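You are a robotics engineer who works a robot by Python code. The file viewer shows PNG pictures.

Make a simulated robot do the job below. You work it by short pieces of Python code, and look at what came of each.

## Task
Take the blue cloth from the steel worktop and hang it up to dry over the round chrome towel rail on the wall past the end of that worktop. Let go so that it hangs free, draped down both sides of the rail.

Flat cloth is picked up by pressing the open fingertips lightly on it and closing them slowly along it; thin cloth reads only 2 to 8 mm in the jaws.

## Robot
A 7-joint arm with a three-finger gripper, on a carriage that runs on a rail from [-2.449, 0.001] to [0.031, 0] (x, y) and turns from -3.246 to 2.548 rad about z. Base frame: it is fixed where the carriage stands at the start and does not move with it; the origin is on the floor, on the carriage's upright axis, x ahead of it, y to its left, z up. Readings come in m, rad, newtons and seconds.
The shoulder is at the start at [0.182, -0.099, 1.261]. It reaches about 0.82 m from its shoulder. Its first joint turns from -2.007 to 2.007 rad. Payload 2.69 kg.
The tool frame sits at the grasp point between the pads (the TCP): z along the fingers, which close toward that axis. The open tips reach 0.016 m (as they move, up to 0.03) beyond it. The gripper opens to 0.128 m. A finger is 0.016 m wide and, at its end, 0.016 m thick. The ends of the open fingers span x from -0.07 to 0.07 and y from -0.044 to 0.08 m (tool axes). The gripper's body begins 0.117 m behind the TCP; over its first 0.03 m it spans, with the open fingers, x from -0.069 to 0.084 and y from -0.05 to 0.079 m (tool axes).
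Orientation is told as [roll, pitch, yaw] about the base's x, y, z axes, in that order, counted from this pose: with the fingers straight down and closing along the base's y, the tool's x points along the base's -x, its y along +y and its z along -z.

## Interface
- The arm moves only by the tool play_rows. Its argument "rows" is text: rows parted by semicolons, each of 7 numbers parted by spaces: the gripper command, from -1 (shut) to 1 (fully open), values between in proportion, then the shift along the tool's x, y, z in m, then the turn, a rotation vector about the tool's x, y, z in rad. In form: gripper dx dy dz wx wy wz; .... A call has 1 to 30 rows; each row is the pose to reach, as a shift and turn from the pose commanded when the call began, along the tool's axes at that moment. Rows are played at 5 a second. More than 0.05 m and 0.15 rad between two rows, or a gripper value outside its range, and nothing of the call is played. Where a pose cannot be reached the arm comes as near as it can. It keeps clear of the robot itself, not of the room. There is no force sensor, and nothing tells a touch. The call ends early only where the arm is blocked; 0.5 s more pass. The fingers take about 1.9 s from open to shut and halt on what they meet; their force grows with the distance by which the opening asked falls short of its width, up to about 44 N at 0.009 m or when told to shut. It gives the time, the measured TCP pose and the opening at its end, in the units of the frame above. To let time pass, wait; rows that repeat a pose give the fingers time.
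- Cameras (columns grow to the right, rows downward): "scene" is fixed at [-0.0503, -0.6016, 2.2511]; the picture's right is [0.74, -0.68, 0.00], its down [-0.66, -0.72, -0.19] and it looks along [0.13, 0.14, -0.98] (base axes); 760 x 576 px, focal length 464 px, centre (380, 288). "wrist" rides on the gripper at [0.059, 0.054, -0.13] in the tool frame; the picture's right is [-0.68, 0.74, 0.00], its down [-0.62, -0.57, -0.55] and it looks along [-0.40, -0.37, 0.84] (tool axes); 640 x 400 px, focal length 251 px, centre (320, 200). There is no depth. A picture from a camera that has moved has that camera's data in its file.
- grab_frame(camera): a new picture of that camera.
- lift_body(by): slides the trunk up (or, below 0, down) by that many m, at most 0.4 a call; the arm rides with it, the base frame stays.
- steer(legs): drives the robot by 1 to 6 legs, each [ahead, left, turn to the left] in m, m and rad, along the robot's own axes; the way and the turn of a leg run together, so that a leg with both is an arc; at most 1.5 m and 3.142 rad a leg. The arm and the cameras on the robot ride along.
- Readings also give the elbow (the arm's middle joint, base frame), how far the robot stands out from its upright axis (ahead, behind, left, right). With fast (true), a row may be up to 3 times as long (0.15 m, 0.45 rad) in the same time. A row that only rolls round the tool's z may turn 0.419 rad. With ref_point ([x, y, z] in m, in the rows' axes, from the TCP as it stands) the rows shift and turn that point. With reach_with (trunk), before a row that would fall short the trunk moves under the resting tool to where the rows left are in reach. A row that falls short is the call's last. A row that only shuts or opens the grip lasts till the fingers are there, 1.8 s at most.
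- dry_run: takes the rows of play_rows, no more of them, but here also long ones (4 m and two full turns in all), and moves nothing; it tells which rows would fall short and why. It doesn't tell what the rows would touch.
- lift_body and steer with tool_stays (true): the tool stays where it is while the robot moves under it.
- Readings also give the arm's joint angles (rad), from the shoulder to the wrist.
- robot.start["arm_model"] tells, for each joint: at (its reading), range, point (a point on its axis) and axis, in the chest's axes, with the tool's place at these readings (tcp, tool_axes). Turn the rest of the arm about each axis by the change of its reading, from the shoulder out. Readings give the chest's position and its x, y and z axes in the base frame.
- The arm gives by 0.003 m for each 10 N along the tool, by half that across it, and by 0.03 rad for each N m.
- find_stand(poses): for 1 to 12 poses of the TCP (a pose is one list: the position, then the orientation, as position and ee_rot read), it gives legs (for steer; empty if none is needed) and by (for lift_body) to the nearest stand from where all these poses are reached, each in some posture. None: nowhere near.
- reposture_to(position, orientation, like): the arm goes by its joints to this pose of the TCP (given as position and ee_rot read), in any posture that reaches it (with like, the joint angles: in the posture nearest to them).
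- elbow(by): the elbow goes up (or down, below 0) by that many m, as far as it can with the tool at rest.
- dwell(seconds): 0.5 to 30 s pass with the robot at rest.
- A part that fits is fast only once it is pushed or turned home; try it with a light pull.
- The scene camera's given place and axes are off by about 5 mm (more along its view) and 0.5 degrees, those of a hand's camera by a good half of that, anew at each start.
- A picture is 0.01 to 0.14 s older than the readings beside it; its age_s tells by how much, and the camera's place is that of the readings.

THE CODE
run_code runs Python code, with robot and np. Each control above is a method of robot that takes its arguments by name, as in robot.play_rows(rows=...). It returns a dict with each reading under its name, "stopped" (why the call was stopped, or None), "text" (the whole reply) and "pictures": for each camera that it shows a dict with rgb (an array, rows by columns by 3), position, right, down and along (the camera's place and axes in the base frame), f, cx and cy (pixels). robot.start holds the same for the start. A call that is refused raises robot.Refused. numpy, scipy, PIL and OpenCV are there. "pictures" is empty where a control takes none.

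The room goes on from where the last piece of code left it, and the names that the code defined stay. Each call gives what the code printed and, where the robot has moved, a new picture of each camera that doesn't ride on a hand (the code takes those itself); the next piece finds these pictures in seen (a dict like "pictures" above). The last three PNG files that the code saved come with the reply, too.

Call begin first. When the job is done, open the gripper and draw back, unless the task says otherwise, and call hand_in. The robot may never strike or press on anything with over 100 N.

Request:
begin()

```text
The code runs in /workdir/runs/start0.
time_s: 0.0
position: [0.4014, -0.148, 1.422]
ee_rot: [0.0, -0.002, 0.001]
grip_width: 0.128
joint angles: [0.679, -0.459, -0.017, 1.138, -1.169, 2.724, -1.391]
elbow: [0.2096, -0.1042, 1.5696]
trunk travel left (down, up): [-0.898, 0.092]
robot x, y, heading: [0.0011, -0.0018, 0.0]
stands out: [0.481, 2.659, 0.228, 0.218]
chest position: [-0.0009, 0.0001, 1.282]
chest axes: [[1.0, 0.0, 0.0], [0.0, 1.0, 0.0], [0.0, 0.0, 1.0]]
at 0 s; pictures: scene
```

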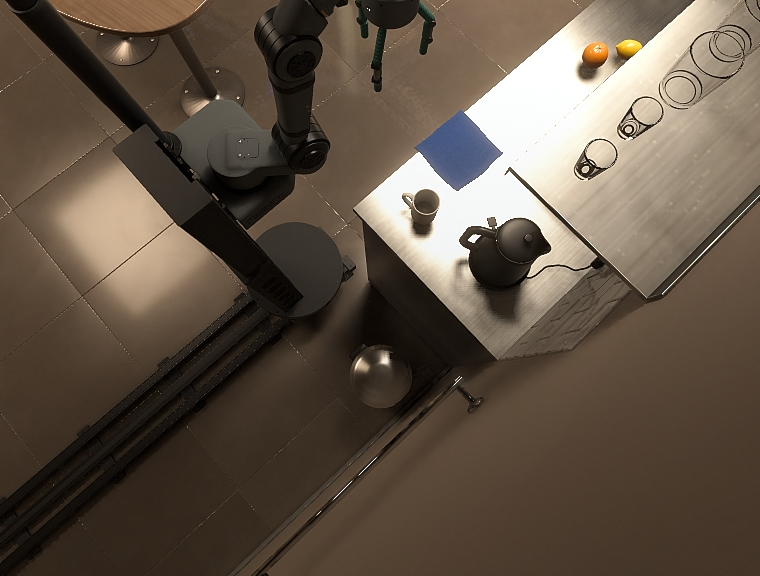

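```python
from PIL import Image
import json
s=robot.start
for k,v in s.items():
    if k!='pictures': print(k,':',v)
for c,p in s['pictures'].items():
    print(c,{k:v for k,v in p.items() if k!='rgb'})
w=robot.grab_frame(camera='wrist')
print(w['text'])
p=w['pictures']['wrist']
print({k:v for k,v in p.items() if k!='rgb'})
Image.fromarray(p['rgb']).resize((1280,800),Image.LANCZOS).save('w.png')
Image.fromarray(s['pictures']['scene']['rgb']).resize((1520,1152),Image.LANCZOS).save('s.png')
```

```text
stopped : None
text : time_s: 0.0
position: [0.4014, -0.148, 1.422]
ee_rot: [0.0, -0.002, 0.001]
grip_width: 0.128
joint angles: [0.679, -0.459, -0.017, 1.138, -1.169, 2.724, -1.391]
elbow: [0.2096, -0.1042, 1.5696]
trunk travel left (down, up): [-0.898, 0.092]
robot x, y, heading: [0.0011, -0.0018, 0.0]
stands out: [0.481, 2.659, 0.228, 0.218]
chest position: [-0.0009, 0.0001, 1.282]
chest axes: [[1.0, 0.0, 0.0], [0.0, 1.0, 0.0], [0.0, 0.0, 1.0]]
time_s : 0.0
position : [0.4014, -0.148, 1.422]
ee_rot : [0.0, -0.002, 0.001]
grip_width : 0.128
joint angles : [0.679, -0.459, -0.017, 1.138, -1.169, 2.724, -1.391]
elbow : [0.2096, -0.1042, 1.5696]
trunk travel left (down, up) : [-0.898, 0.092]
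robot x, y, heading : [0.0011, -0.0018, 0.0]
stands out : [0.481, 2.659, 0.228, 0.218]
chest position : [-0.0009, 0.0001, 1.282]
chest axes : [[1.0, 0.0, 0.0], [0.0, 1.0, 0.0], [0.0, 0.0, 1.0]]
arm_model : {'at': [0.67946, -0.45867, -0.01833, 1.13726, -1.16989, 2.72498, -1.39068], 'range': [[-1.95477, 1.95477], [-2.35619, 2.35619], [-0.31416, 2.70526], [0.03491, 2.56563], [-2.86234, 2.86234], [-2.86234, 2.86234], [-3.00197, 3.00197]], 'point': [[0.06, 0.0, -0.1], [0.1821, -0.0987, -0.02], [0.1821, -0.0987, 0.0], [0.2113, -0.1052, 0.2878], [0.2618, -0.1165, 0.352], [0.4009, -0.1478, 0.4211], [0.401, -0.1477, 0.3511]], 'axis': [[0.0, 0.0, -1.0], [0.0, 0.0, -1.0], [0.2191, 0.9757, 0.0], [0.2191, 0.9757, 0.0], [0.8778, -0.1971, 0.4365], [0.8527, 0.155, -0.4989], [0.0013, 0.0007, -1.0]], 'slides': [False, False, False, False, False, False, False], 'tcp': [0.4013, -0.1476, 0.1411], 'tool_axes': [[-1.0, 0.0007, -0.0013], [0.0007, 1.0, 0.0007], [0.0013, 0.0007, -1.0]]}
scene {'position': array([-0.0503, -0.6016,  2.2511]), 'right': array([ 0.7362, -0.6768,  0.    ]), 'down': array([-0.664 , -0.7223, -0.1934]), 'along': array([ 0.1309,  0.1424, -0.9811]), 'f': 463.5, 'cx': 380.0, 'cy': 288.0, 'age_s': 0.029}
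wrist {'position': array([ 0.341 , -0.0924,  1.5519]), 'right': array([0.6778, 0.7352, 0.0012]), 'down': array([ 0.6143, -0.5673,  0.5484]), 'along': array([ 0.4039, -0.371 , -0.8362]), 'f': 251.3, 'cx': 320.0, 'cy': 200.0, 'age_s': 0.041}
taken
{'position': array([ 0.341 , -0.0924,  1.5519]), 'right': array([0.6778, 0.7352, 0.0012]), 'down': array([ 0.6143, -0.5673,  0.5484]), 'along': array([ 0.4039, -0.371 , -0.8362]), 'f': 251.3, 'cx': 320.0, 'cy': 200.0, 'age_s': 0.041}
at 0 s; pictures: w.png, s.png
```

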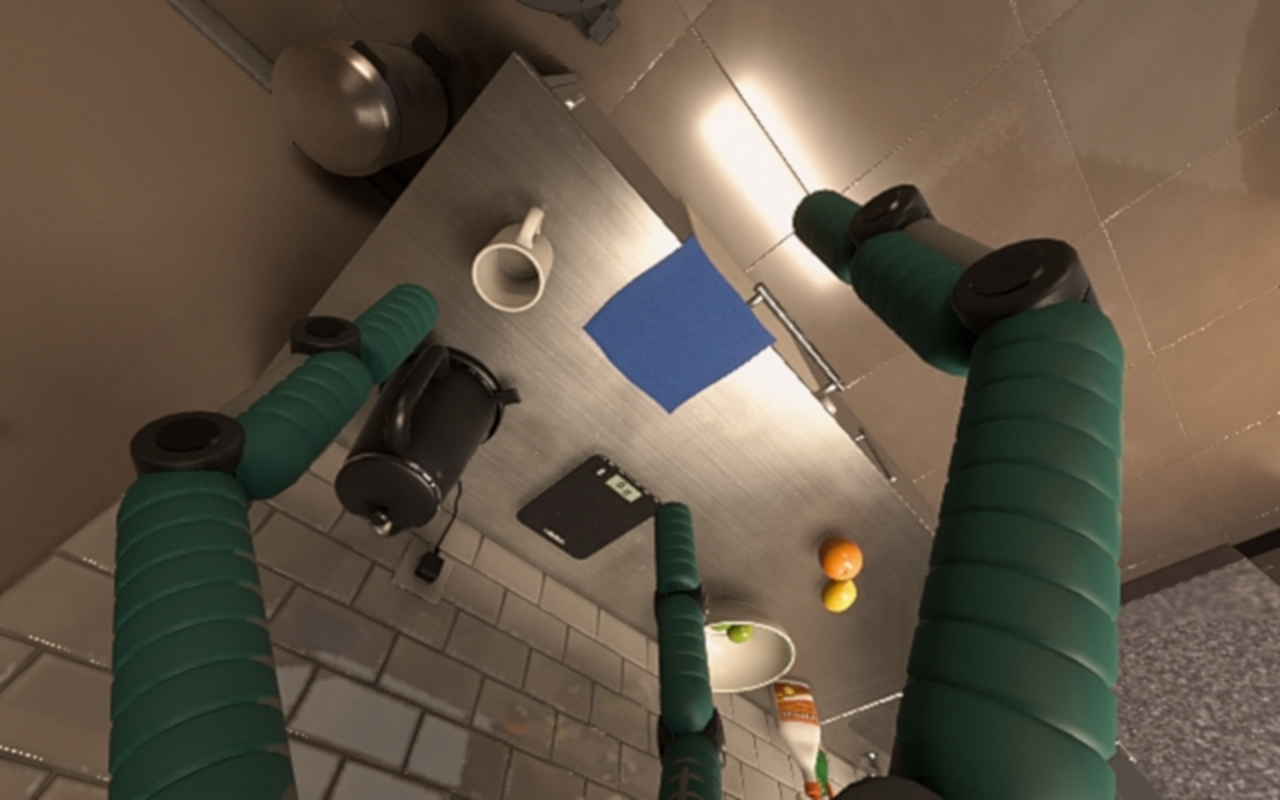

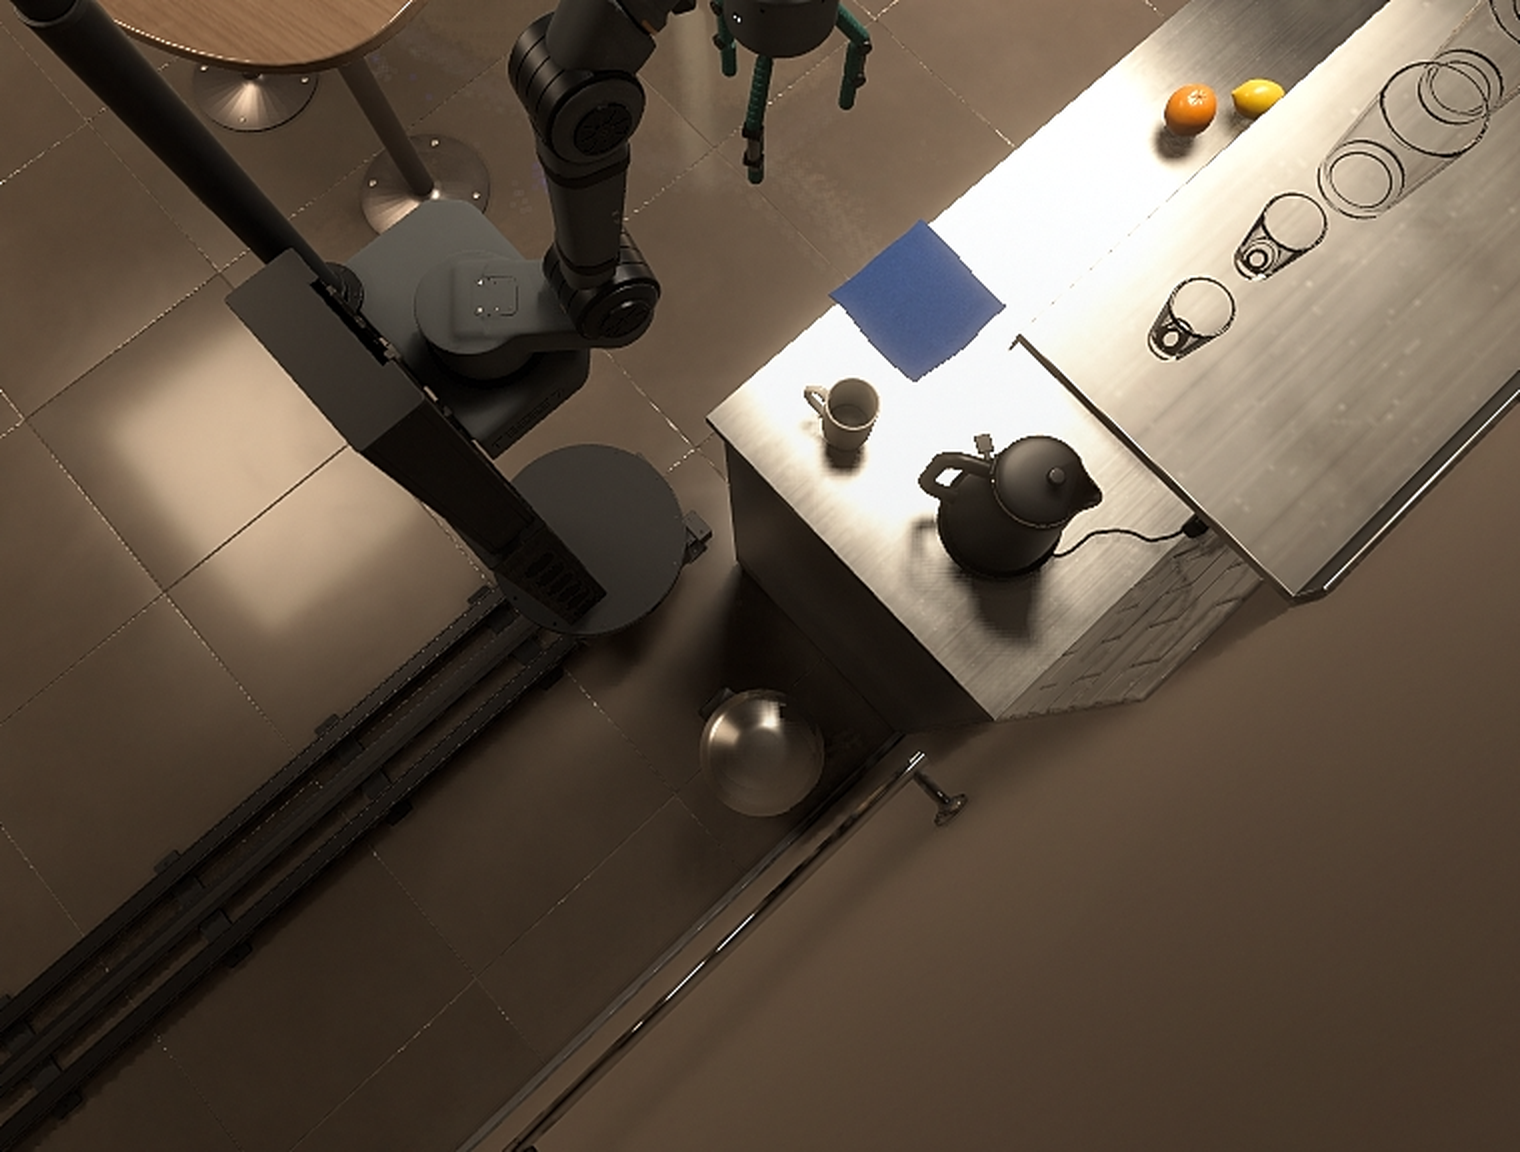

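```python
from scipy.spatial.transform import Rotation as Rot
def ray(p,u,v):
    d=p['along']+p['right']*(u-p['cx'])/p['f']+p['down']*(v-p['cy'])/p['f']
    return np.array(p['position']),d/np.linalg.norm(d)
def tri(rs):
    A=np.zeros((3,3));b=np.zeros(3)
    for o,d in rs:
        M=np.eye(3)-np.outer(d,d);A+=M;b+=M@o
    x=np.linalg.solve(A,b)
    return x,[round(float(np.linalg.norm(np.cross(x-o,d))),4) for o,d in rs]
def onz(p,u,v,z):
    o,d=ray(p,u,v);return o+d*(z-o[2])/d[2]
def proj(p,x):
    r=np.array(x)-p['position'];z=r@p['along']
    return np.array([p['cx']+p['f']*(r@p['right'])/z,p['cy']+p['f']*(r@p['down'])/z])
np.set_printoptions(precision=4,suppress=True)
S0=s['pictures']['scene'];W0=p
for n,a,b in [('c1',(830,296),(693,236)),('c2',(921,220),(775,341)),('c3',(1005,307),(670,413)),('c4',(916,381),(584,327)),('corner',(707,418),(516,52)),('orange',(1190,110),(841,558)),('mug',(852,404),(507,277)),('knob',(1057,475),(380,521)),('plug',(1195,526),(430,566))]:
    print(n,*tri([ray(S0,a[0]/2,a[1]/2),ray(W0,b[0]/2,b[1]/2)]))
```

```text
c1 [ 0.5076 -0.1582  0.9274] [0.0026, 0.0026]
c2 [ 0.6909 -0.165   0.9408] [0.001, 0.001]
c3 [ 0.6926 -0.3533  0.9245] [0.0002, 0.0002]
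c4 [ 0.5057 -0.3468  0.9237] [0.0007, 0.0007]
corner [ 0.2384 -0.1741  0.9105] [0.004, 0.004]
orange [ 1.1292 -0.3222  0.9534] [0.0033, 0.0033]
mug [ 0.3802 -0.3282  1.0132] [0.0021, 0.0021]
knob [ 0.4542 -0.5969  1.1509] [0.0012, 0.0012]
plug [ 0.5933 -0.7724  1.0359] [0.0021, 0.0021]
at 0 s; pictures: none, as the robot has not moved
```

```python
def ony(p,u,v,y):
    o,d=ray(p,u,v);return o+d*(y-o[1])/d[1]
for z in (0.91,0.92):
  print([onz(S0,u/2,v/2,z) for u,v in [(707,418),(993,720),(1185,0)]])
print('floor', [onz(S0,u/2,v/2,0) for u,v in [(905,735),(470,1150),(762,752)]])
for y in (-0.78,-0.79,-0.80): print('mount',ony(S0,950/2,810/2,y))
for y in (-0.68,-0.70,-0.72,-0.74): print(y,ony(S0,920/2,757/2,y),ony(S0,510/2,1148/2,y))
im=Image.fromarray(S0['rgb']).crop((230,330,530,576)).resize((1500,1230),Image.BICUBIC)
a=np.array(im).astype(float);a=255*(a/255)**0.6
Image.fromarray(a.astype(np.uint8)).save('s.png')
```

```text
[array([ 0.2354, -0.1713,  0.91  ]), array([ 0.2319, -0.7872,  0.91  ]), array([ 1.3221, -0.164 ,  0.91  ])]
[array([ 0.2333, -0.1745,  0.92  ]), array([ 0.2298, -0.7858,  0.92  ]), array([ 1.3118, -0.1673,  0.92  ])]
floor [array([ 0.243 , -0.7955,  0.    ]), array([-1.0943, -0.792 ,  0.    ]), array([-0.0361, -0.5932,  0.    ])]
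mount [ 0.0637 -0.78    1.2226]
mount [ 0.0701 -0.79    1.165 ]
mount [ 0.0765 -0.8     1.1073]
-0.68 [ 0.0368 -0.68    1.5592] [-0.3602 -0.68    1.5367]
-0.7 [ 0.0591 -0.7     1.3827] [-0.4393 -0.7     1.3545]
-0.72 [ 0.0813 -0.72    1.2062] [-0.5183 -0.72    1.1722]
-0.74 [ 0.1035 -0.74    1.0297] [-0.5974 -0.74    0.99  ]
at 0 s; pictures: s.png
```

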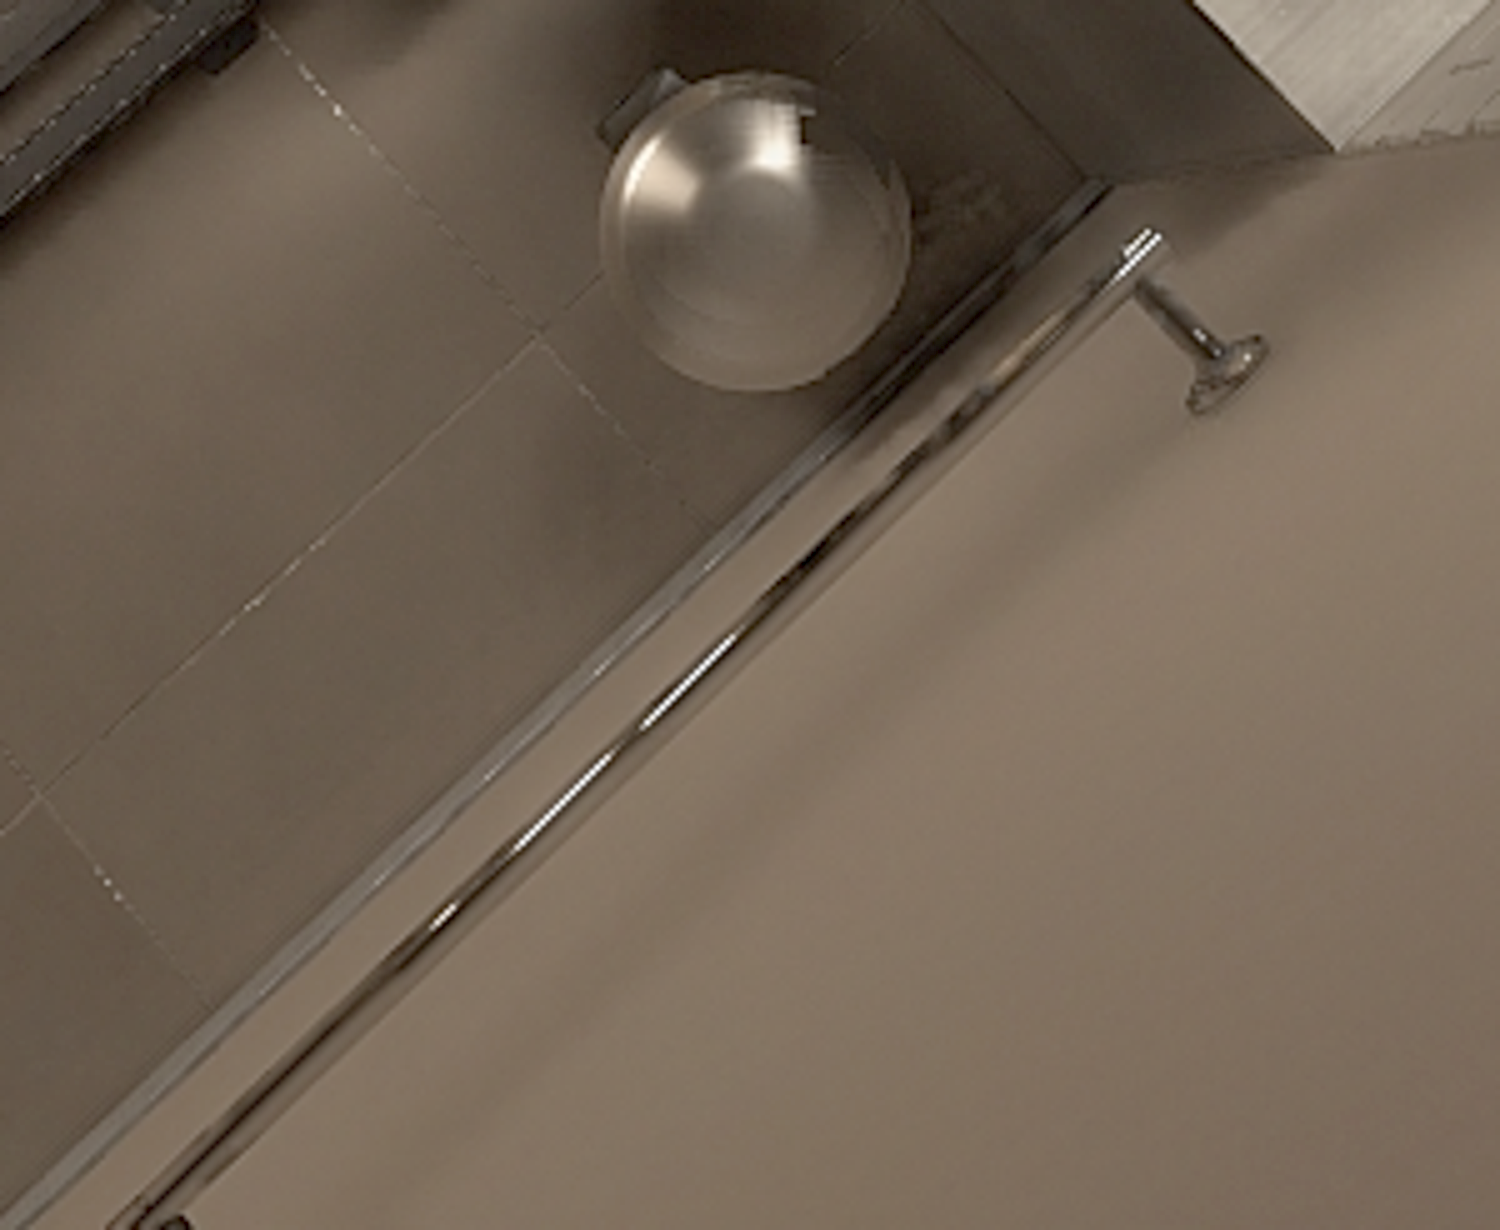

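```python
R0=np.diag([-1.,1,-1])
def Rof(e): return Rot.from_euler('xyz',e).as_matrix()@R0
def eof(R): return Rot.from_matrix(R@R0).as_euler('xyz')
ST={'P':np.array(s['position']),'R':Rof(s['ee_rot']),'g':1.0,'last':s}
def sync(r):
    ST['P']=np.array(r['position']);ST['R']=Rof(r['ee_rot']);ST['last']=r
def brief(r):
    print('t',r['time_s'],'pos',r['position'],'rot',r['ee_rot'],'w',r['grip_width'],'stop',r['stopped'],'\n  q',r.get('joint angles'),'elbow',r.get('elbow'),'base',r.get('robot x, y, heading'),'trunk',r.get('trunk travel left (down, up)'))
def mkrows(poses):
    out=[]
    for P,R,g in poses:
        d=ST['R'].T@(np.array(P)-ST['P']);w=Rot.from_matrix(ST['R'].T@R).as_rotvec()
        out.append(' '.join('%.5f'%x for x in [g,*d,*w]))
    return ';'.join(out)
def interp(P0,Ra,g0,P,R,g,step=0.03,astep=0.1,n=None):
    P=np.array(P,float);w=Rot.from_matrix(Ra.T@R).as_rotvec()
    if n is None: n=int(max(1,np.ceil(np.linalg.norm(P-P0)/step),np.ceil(np.linalg.norm(w)/astep)))
    return [(P0+(P-P0)*i/n,Ra@Rot.from_rotvec(w*i/n).as_matrix(),g0+(g-g0)*i/n) for i in range(1,n+1)]
def play(poses,quiet=False,**kw):
    for i in range(0,len(poses),30):
        ch=poses[i:i+30]
        r=robot.play_rows(rows=mkrows(ch),**kw)
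        ST['last']=r;ST['g']=ch[-1][2]
        err=np.linalg.norm(np.array(r['position'])-ch[-1][0])
        if r['stopped'] or err>0.012:
            print('!!',r['text']);sync(r);return r
        ST['P']=np.array(ch[-1][0]);ST['R']=ch[-1][1]
    if not quiet: brief(r)
    return r
def move(P=None,R=None,g=None,step=0.03,astep=0.1,n=None,quiet=False,**kw):
    P=ST['P'] if P is None else P;R=ST['R'] if R is None else R;g=ST['g'] if g is None else g
    return play(interp(ST['P'],ST['R'],ST['g'],P,R,g,step,astep,n),quiet=quiet,**kw)
def dry(wps):
    poses=[];P0,Ra=ST['P'],ST['R']
    for P,R in wps:
        poses.append((np.array(P),R,ST['g']))
    r=robot.dry_run(rows=mkrows(poses));print(r['text']);return r
def shot(cam='wrist',fn=None,sc=2,gamma=1.0,crop=None):
    p=robot.grab_frame(camera=cam)['pictures'][cam]
    if fn: save(p,fn,sc,gamma,crop)
    return p
def save(p,fn,sc=2,gamma=1.0,crop=None):
    im=Image.fromarray(p['rgb'])
    if crop: im=im.crop(crop)
    im=im.resize((int(im.width*sc),int(im.height*sc)),Image.BICUBIC)
    if gamma!=1: im=Image.fromarray((255*(np.array(im)/255.)**gamma).astype(np.uint8))
    im.save(fn)
print('shelf',ony(S0,645,299,-0.79)); 
zs=ony(S0,645,299,-0.79)[2];print(onz(S0,1017/2,337/2,zs))
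dry([([0.55,-0.2,1.15],Rof([0,0,0]))])
```

```text
shelf [ 0.3356 -0.79    1.5415]
[ 0.3354 -0.4942  1.5415]
every row is in reach
at 0 s; pictures: scene
```

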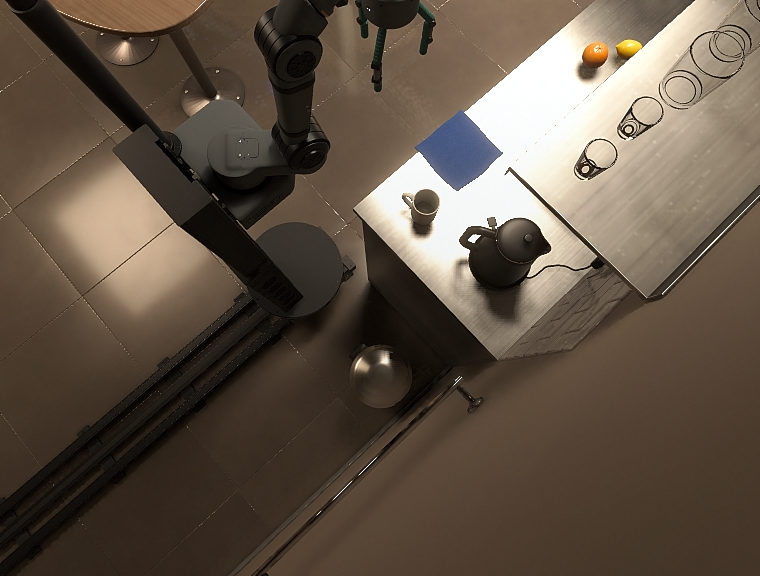

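```python
move([0.55,-0.2,1.15],Rof([0,0,0]))
W1=shot('wrist','w1.png')
move([0.60,-0.24,1.04],Rof([0,0,0]))
W2=shot('wrist','w2.png')
```

```text
t 2.7 pos [0.5488, -0.2008, 1.1513] rot [0.002, 0.002, -0.003] w 0.128 stop None 
  q [0.634, -0.342, 0.466, 1.649, -0.332, 1.21, -0.621] elbow [0.3385, -0.1379, 1.5239] base [0.0011, -0.0018, 0.0] trunk [-0.898, 0.092]
t 4.2 pos [0.6019, -0.2385, 1.0384] rot [0.002, 0.002, -0.001] w 0.128 stop None 
  q [0.614, -0.271, 0.853, 1.426, -0.267, 1.009, -0.614] elbow [0.4166, -0.1729, 1.4452] base [0.0011, -0.0018, 0.0] trunk [-0.898, 0.092]
at 4 s; pictures: scene, w1.png, w2.png
```

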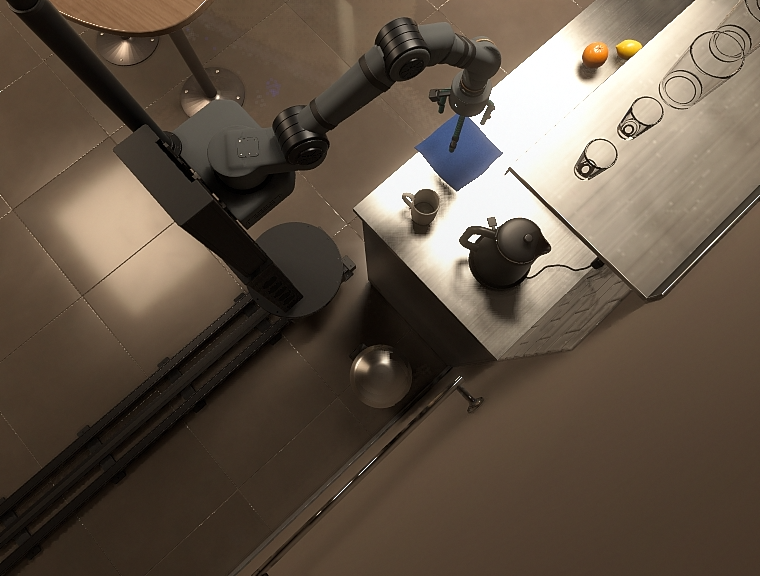

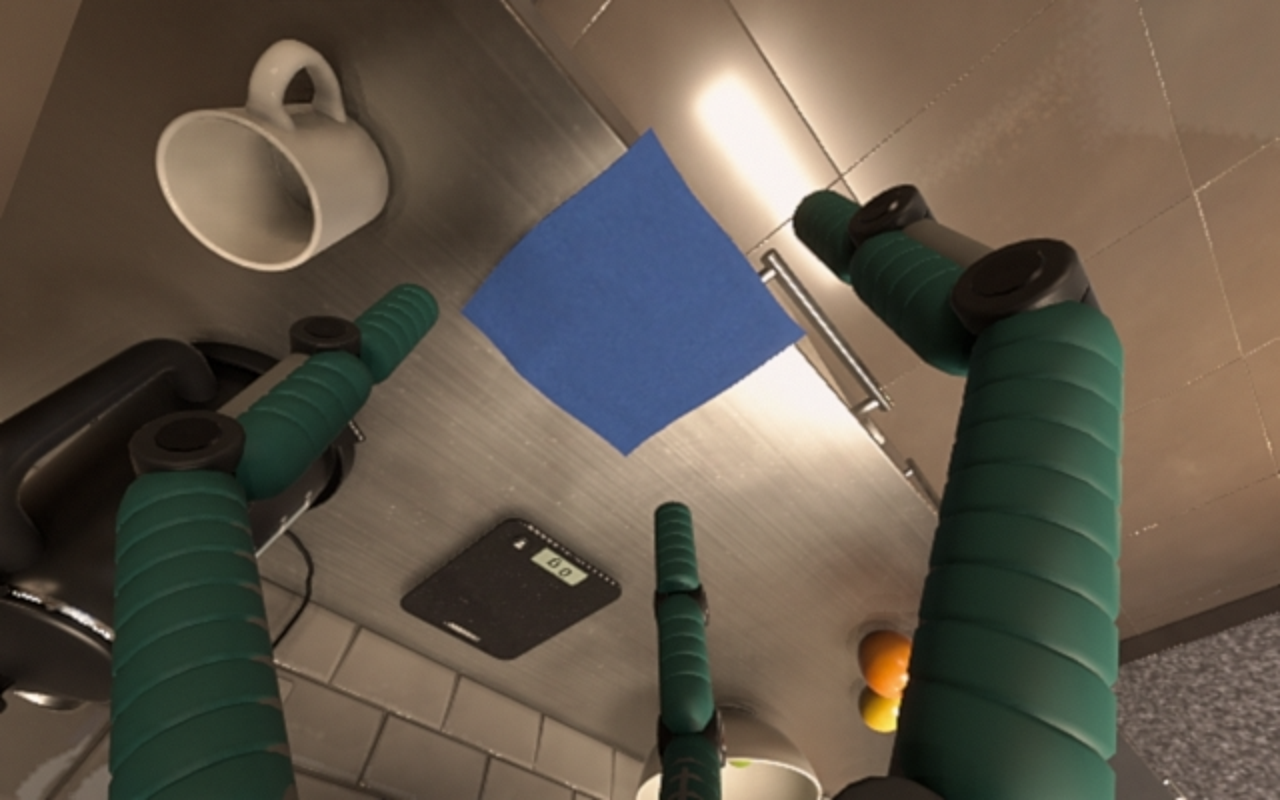

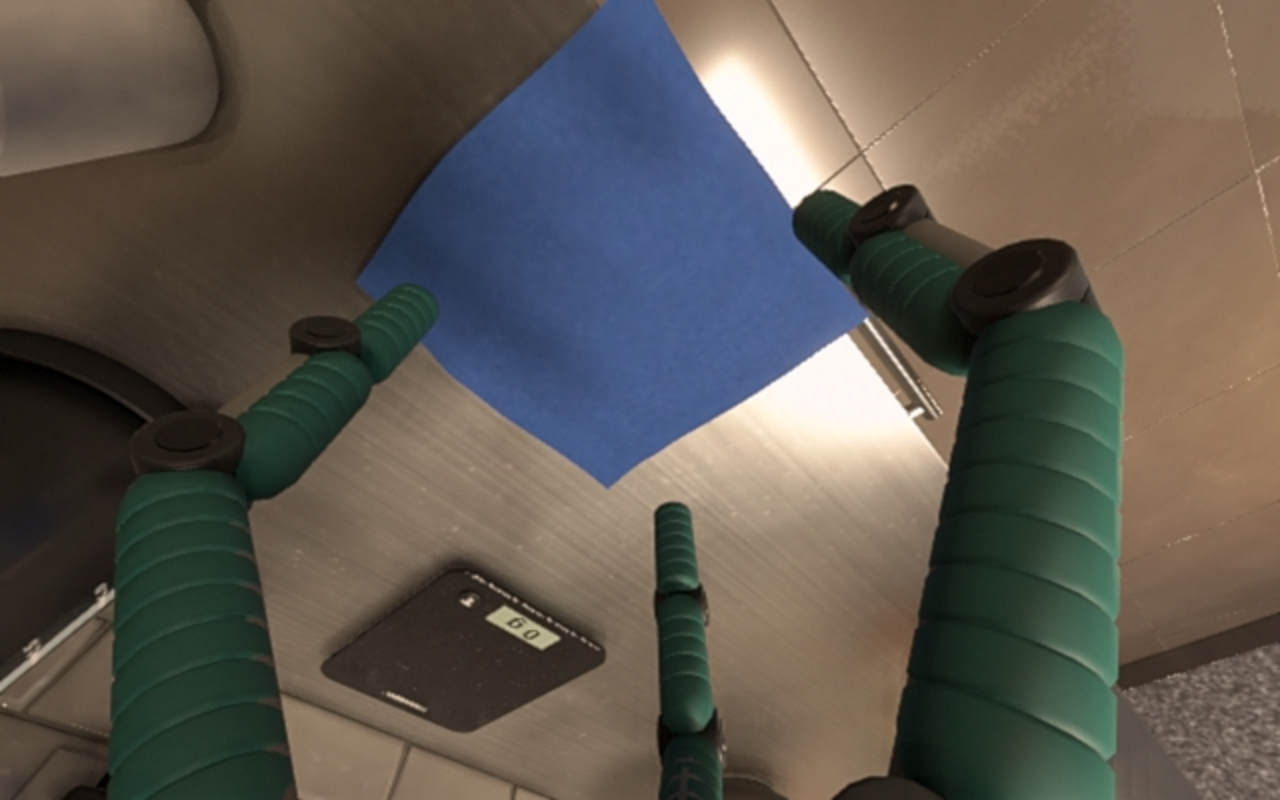

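```python
obs={'c1':[(W0,693,236),(W1,651,127)],'c2':[(W0,775,341),(W1,806,334),(W2,869,316)],'c3':[(W0,670,413),(W1,626,457),(W2,608,488)],'c4':[(W0,584,327),(W1,462,312),(W2,357,283)]}
for k,v in obs.items(): print(k,*tri([ray(p,u/2,w/2) for p,u,w in v]))
move([0.58,-0.05,1.06],Rof([0,0,0]))
move([0.58,-0.06,1.0],Rof([-0.4,0,-0.75]))
W3=shot('wrist','w1.png')
```

```text
c1 [ 0.5163 -0.1616  0.9047] [0.0001, 0.0001]
c2 [ 0.7008 -0.1673  0.9244] [0.0014, 0.0012, 0.0003]
c3 [ 0.6963 -0.3551  0.9216] [0.0021, 0.002, 0.0014]
c4 [ 0.5094 -0.3534  0.9138] [0.0031, 0.0016, 0.0015]
t 6.1 pos [0.579, -0.0516, 1.0599] rot [-0.003, -0.002, -0.003] w 0.128 stop None 
  q [0.407, -0.44, 0.623, 1.81, -0.218, 0.822, -0.178] elbow [0.3999, -0.0548, 1.496] base [0.0011, -0.0018, 0.0] trunk [-0.898, 0.092]
t 8.4 pos [0.5798, -0.0588, 0.9992] rot [-0.405, 0.005, -0.755] w 0.128 stop None 
  q [0.195, -0.309, 1.002, 1.396, -0.641, 1.272, 0.695] elbow [0.4732, -0.0026, 1.4071] base [0.0011, -0.0018, 0.0] trunk [-0.898, 0.092]
at 8 s; pictures: scene, w1.png
```

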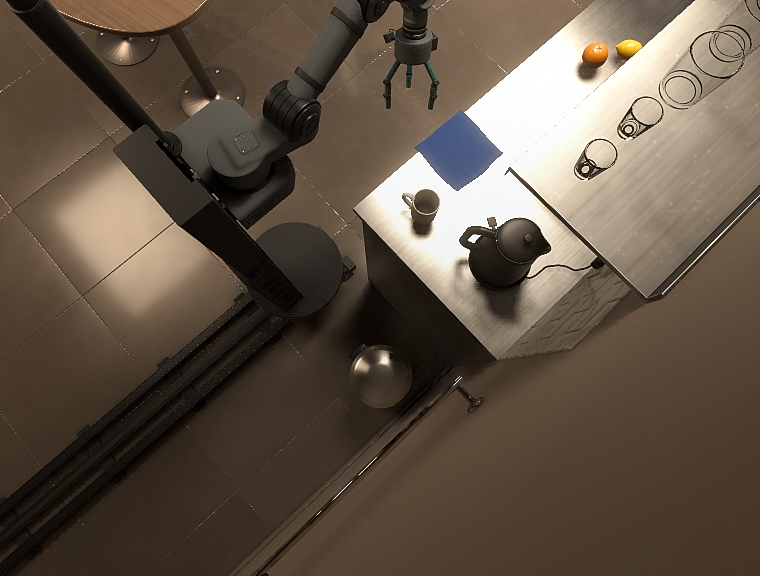

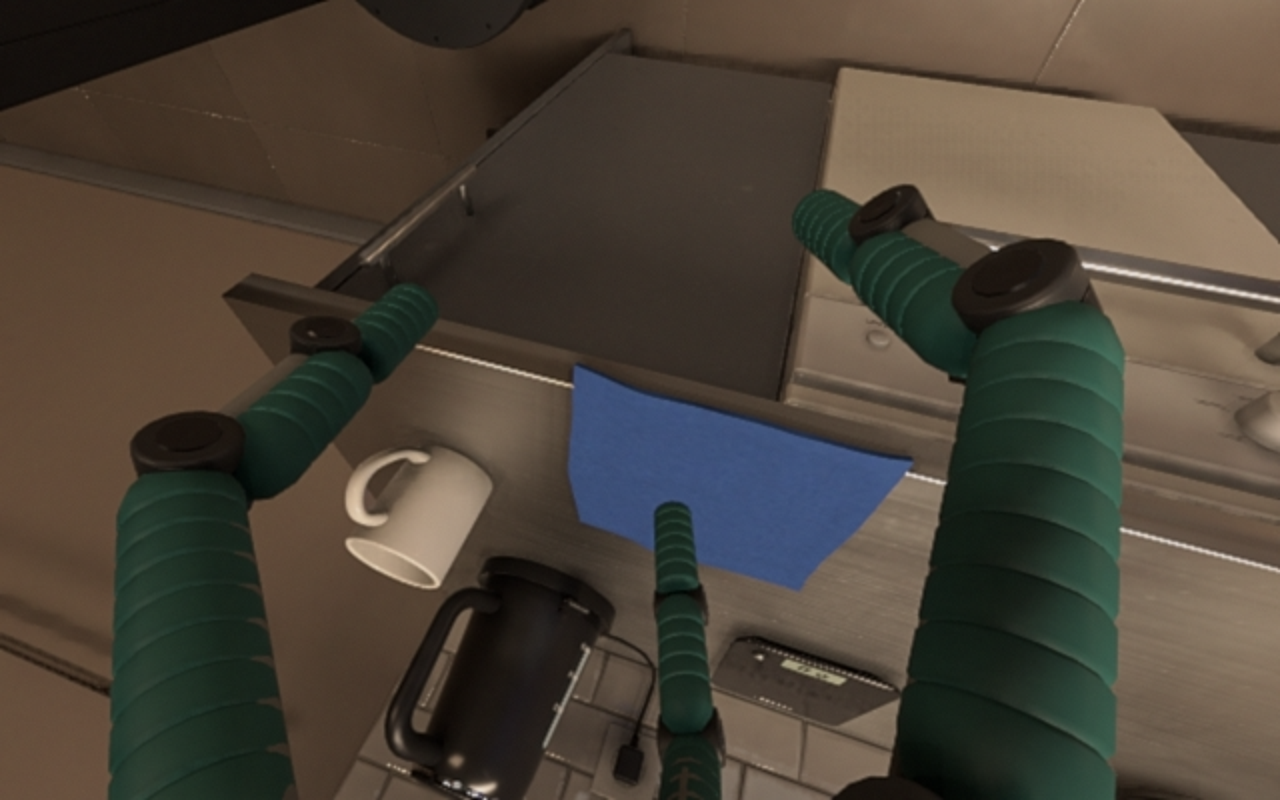

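```python
obs['c1'].append((W3,575,364));obs['c2'].append((W3,913,460));obs['c3'].append((W3,800,590));obs['c4'].append((W3,580,520))
obs['corner']=[(W0,516,52),(W3,222,294)]
for k,v in obs.items(): print(k,*tri([ray(p,u/2,w/2) for p,u,w in v]))
for k,v in obs.items(): print(k,*tri([ray(p,u/2,w/2) for p,u,w in v[1:]]) if len(v)>2 else '')
print(W3['position'])
for z in (0.91,0.915,0.92):
    print(z,onz(W3,420/2,347/2,z),onz(W3,570/2,385/2,z),onz(W3,1270/2,567/2,z), onz(W1,505/2,3/2,z),onz(W1,625/2,146/2,z),onz(W2,850/2,338/2,z))
```

```text
c1 [ 0.5151 -0.161   0.9078] [0.0004, 0.0011, 0.0015]
c2 [ 0.7093 -0.1678  0.91  ] [0.0019, 0.0013, 0.0015, 0.0006]
c3 [ 0.701  -0.3595  0.9137] [0.0026, 0.0021, 0.0009, 0.0003]
c4 [ 0.5089 -0.3529  0.9142] [0.0026, 0.002, 0.0021, 0.0018]
corner [ 0.2416 -0.178   0.9072] [0.0012, 0.0012]
c1 [ 0.5149 -0.161   0.9075] [0.0013, 0.0013]
c2 [ 0.7097 -0.1674  0.9104] [0.0011, 0.0009, 0.001]
c3 [ 0.7023 -0.3609  0.9131] [0.0011, 0.001, 0.0008]
c4 [ 0.509  -0.3548  0.9134] [0.0011, 0.0013, 0.0024]
corner
[0.6059 0.0552 1.0986]
0.91 [ 0.4047 -0.1781  0.91  ] [ 0.5102 -0.1776  0.91  ] [ 0.8842 -0.1797  0.91  ] [ 0.4112 -0.1812  0.91  ] [ 0.5124 -0.1815  0.91  ] [ 0.7153 -0.1811  0.91  ]
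0.915 [ 0.41   -0.1719  0.915 ] [ 0.5127 -0.1715  0.915 ] [ 0.8768 -0.1734  0.915 ] [ 0.4122 -0.1807  0.915 ] [ 0.5121 -0.1811  0.915 ] [ 0.712  -0.1811  0.915 ]
0.92 [ 0.4153 -0.1657  0.92  ] [ 0.5152 -0.1653  0.92  ] [ 0.8695 -0.1672  0.92  ] [ 0.4133 -0.1803  0.92  ] [ 0.5118 -0.1806  0.92  ] [ 0.7086 -0.1812  0.92  ]
at 8 s; pictures: none, as the robot has not moved
```

```python
move([0.52,-0.10,1.15],Rof([0,0,0]))
move([0.45,-0.22,1.32],Rof([0,0,0]))
r=robot.steer(legs=[[-0.45,0,0]]);sync(r);brief(r)
dry([([-0.1,-0.42,1.32],Rof([-0.4,0,0])),([-0.28,-0.58,1.32],Rof([-0.785,0,0])),([-0.28,-0.75,1.40],Rof([-0.785,0,0])),([-0.28,-0.75,1.25],Rof([-0.785,0,0])),([-0.28,-0.65,1.12],Rof([-1.2,0,0])),([-0.28,-0.55,1.12],Rof([-1.2,0,0]))])
```

```text
t 10.7 pos [0.5182, -0.0985, 1.1497] rot [0.002, -0.004, 0.001] w 0.128 stop None 
  q [0.539, -0.482, 0.298, 1.932, -0.283, 1.061, -0.347] elbow [0.3137, -0.089, 1.5462] base [0.0011, -0.0018, 0.0] trunk [-0.898, 0.092]
t 12.7 pos [0.45, -0.2205, 1.3199] rot [0.004, -0.006, -0.003] w 0.128 stop None 
  q [0.761, -0.372, 0.101, 1.461, -0.614, 1.92, -1.007] elbow [0.2333, -0.135, 1.5625] base [0.0011, -0.0018, 0.0] trunk [-0.898, 0.092]
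t 15.8 pos [-0.0044, -0.216, 1.3191] rot [0.003, -0.001, 0.007] w 0.128 stop None 
  q [0.757, -0.372, 0.103, 1.464, -0.616, 1.918, -1.004] elbow [-0.2218, -0.1291, 1.5617] base [-0.4593, -0.0015, 0.005] trunk [-0.898, 0.092]
every row is in reach
at 16 s; pictures: scene
```

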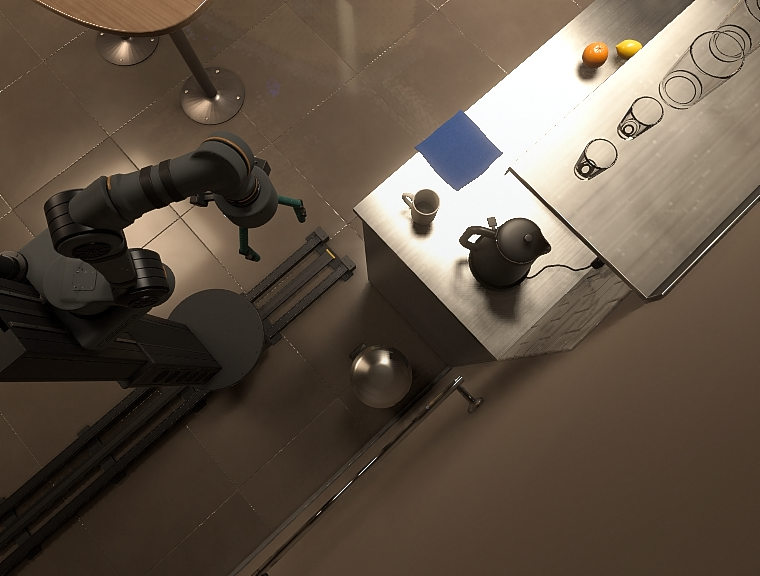

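```python
move([-0.08,-0.42,1.32],Rof([-0.4,0,0]))
move([-0.12,-0.56,1.32],Rof([-0.5,0,0]))
V1=shot('wrist','w1.png',gamma=0.8)
move([-0.12,-0.58,1.12],Rof([-0.9,0,0]))
V2=shot('wrist','w2.png',gamma=0.8)
```

```text
t 18.0 pos [-0.0796, -0.42, 1.3193] rot [-0.401, -0.002, -0.003] w 0.128 stop None 
  q [0.967, -0.274, 0.068, 1.599, -0.749, 1.461, -1.03] elbow [-0.261, -0.163, 1.5659] base [-0.4595, -0.0015, 0.005] trunk [-0.898, 0.092]
t 20.0 pos [-0.1188, -0.5587, 1.317] rot [-0.501, 0.001, 0.002] w 0.128 stop None 
  q [1.127, -0.176, 0.291, 1.351, -0.682, 1.299, -1.223] elbow [-0.2575, -0.2339, 1.5422] base [-0.4595, -0.0015, 0.005] trunk [-0.898, 0.092]
t 22.0 pos [-0.1188, -0.582, 1.1196] rot [-0.898, -0.004, -0.002] w 0.128 stop None 
  q [1.187, -0.384, 0.6, 2.171, -2.271, 0.78, 0.955] elbow [-0.1995, -0.2796, 1.4994] base [-0.4595, -0.0015, 0.005] trunk [-0.898, 0.092]
at 22 s; pictures: scene, w1.png, w2.png
```

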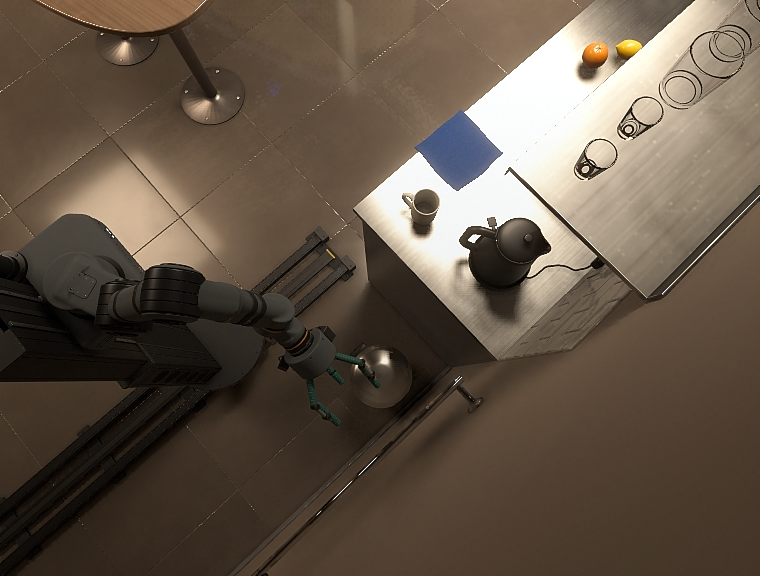

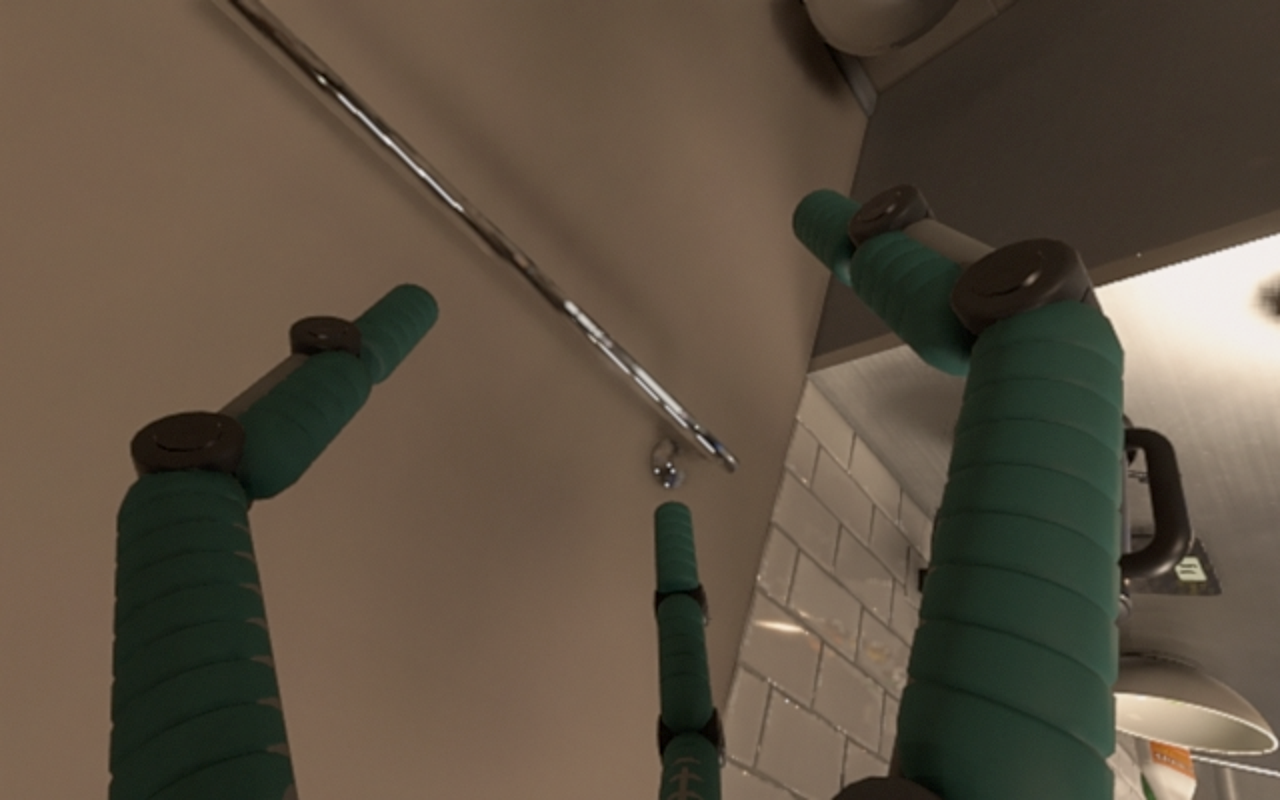

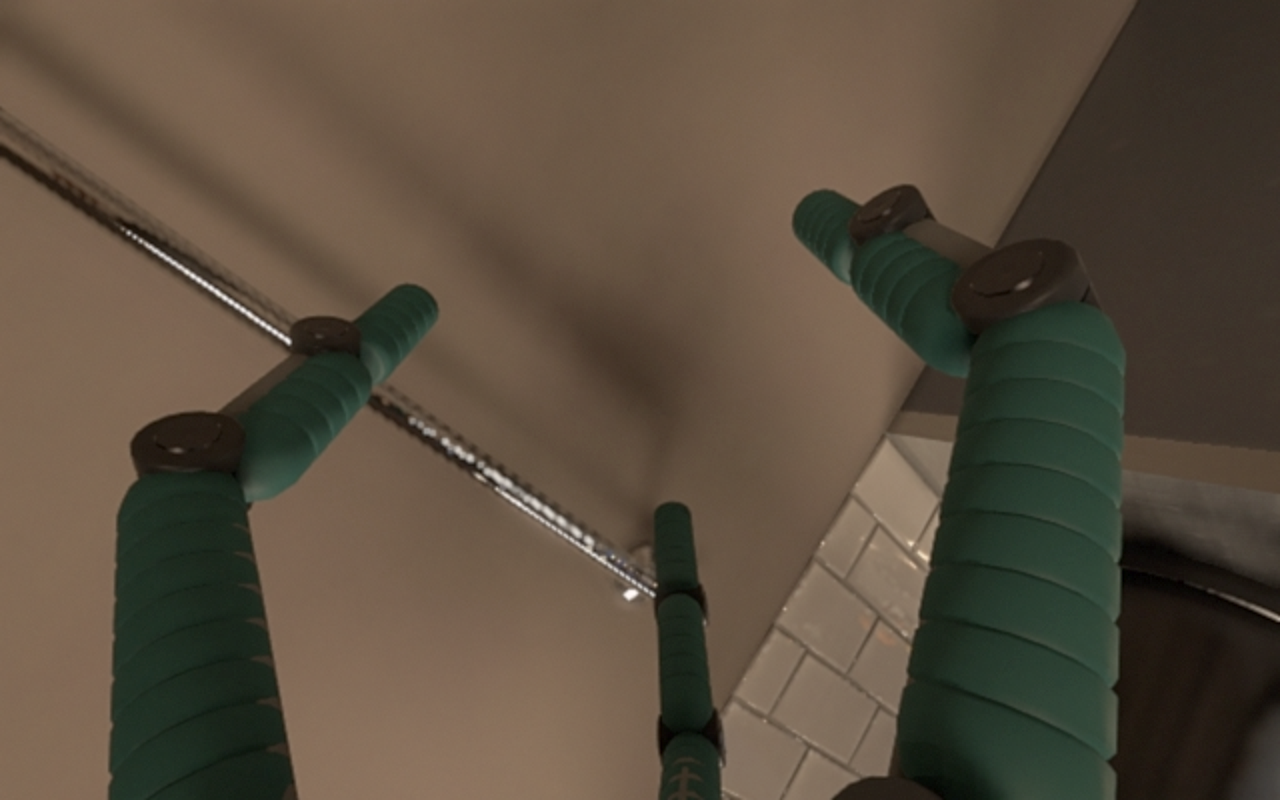

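```python
def line_yz(p,pts,x0):
    o,_=ray(p,0,0);D=np.array([ray(p,u,v)[1] for u,v in pts])
    n=np.linalg.svd(D)[2][-1]
    return n, n@o-n[0]*x0
L={'V1':(V1,np.array([(238,0),(400,150),(567,306),(733,464)])/2),'V2':(V2,np.array([(0,130),(200,272),(500,483),(650,587)])/2),'S':(S0,np.array([(460,379.5),(256,573.5)]))}
for x0 in (-0.28,-0.1,0.05):
    A=[];b=[]
    for k,(p,pts) in L.items():
        n,c=line_yz(p,pts,x0);A.append(n[1:]);b.append(c)
    A=np.array(A);b=np.array(b)
    print(x0,np.linalg.solve(A[:2],b[:2]),np.linalg.solve(A[1:],b[1:]),np.linalg.lstsq(A,b,rcond=None)[0])
print('mount',tri([ray(V1,668/2,464/2),ray(S0,230+1228/5,330+376/5),ray(V2,645/2,574/2)]))
print('end',tri([ray(V1,733/2,464/2),ray(S0,230+1160/5,330+238/5)]))
print('wallcorner',tri([ray(V1,808/2,374/2),ray(V2,888/2,433/2),ray(S0,993/2,720/2)]))
move([-0.2,-0.56,1.30],Rof([-0.5,0,0]))
```

```text
-0.28 [-0.7314  1.1723] [-0.7226  1.1718] [-0.7245  1.1741]
-0.1 [-0.729   1.1737] [-0.7239  1.1734] [-0.7249  1.1747]
0.05 [-0.727   1.1748] [-0.7249  1.1747] [-0.7253  1.1752]
mount (array([ 0.0709, -0.7905,  1.1742]), [0.0031, 0.0014, 0.003])
end (array([ 0.0888, -0.7262,  1.1753]), [0.0015, 0.0015])
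wallcorner (array([ 0.2299, -0.7874,  0.9176]), [0.0015, 0.001, 0.0013])
t 24.5 pos [-0.1997, -0.5622, 1.299] rot [-0.497, -0.001, 0.0] w 0.128 stop None 
  q [1.274, -0.183, 0.155, 1.623, -0.578, 1.093, -1.258] elbow [-0.3108, -0.2186, 1.5554] base [-0.4595, -0.0015, 0.005] trunk [-0.898, 0.092]
at 25 s; pictures: scene
```

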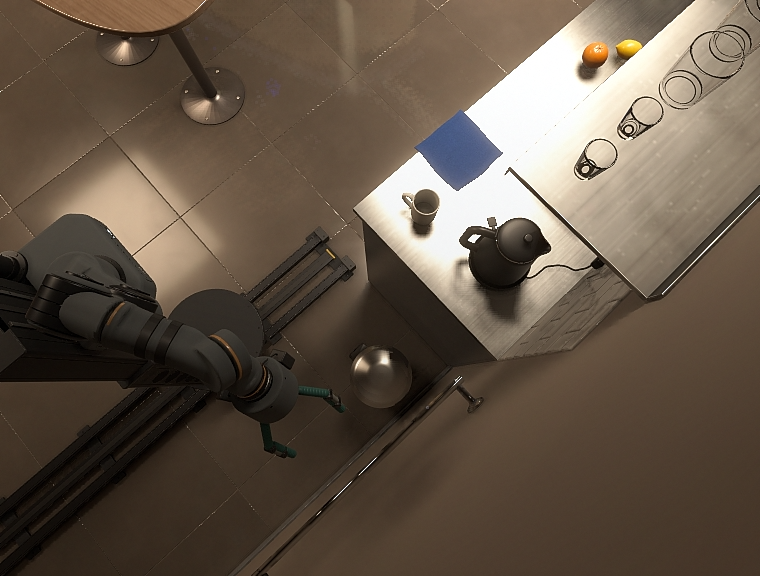

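```python
move([-0.15,-0.5,1.32],Rof([-0.5,0,0]))
G={}
for g in (1,0.5,0,-0.25,-0.5,-0.75,-1):
    r=play([(ST['P'],ST['R'],g)]*3,quiet=True)
    G[g]=(shot(),r['grip_width'],np.array(r['position']),Rof(r['ee_rot']))
    print(g,r['grip_width'])
ims=[Image.fromarray(G[g][0]['rgb']) for g in (0.5,0,-0.25,-0.5,-0.75,-1)]
M=Image.new('RGB',(1920,800))
for i,im in enumerate(ims): M.paste(im,((i%3)*640,(i//3)*400))
M.save('m.png')
save(G[-1][0],'w1.png')
```

```text
t 25.6 pos [-0.1492, -0.4997, 1.3201] rot [-0.498, 0.0, -0.002] w 0.128 stop None 
  q [1.119, -0.202, 0.054, 1.667, -0.686, 1.223, -1.126] elbow [-0.2921, -0.1808, 1.565] base [-0.4595, -0.0015, 0.005] trunk [-0.898, 0.092]
1 0.128
0.5 0.0959
0 0.0637
-0.25 0.0482
-0.5 0.032
-0.75 0.0161
-1 0.0022
at 34 s; pictures: scene, m.png, w1.png
```

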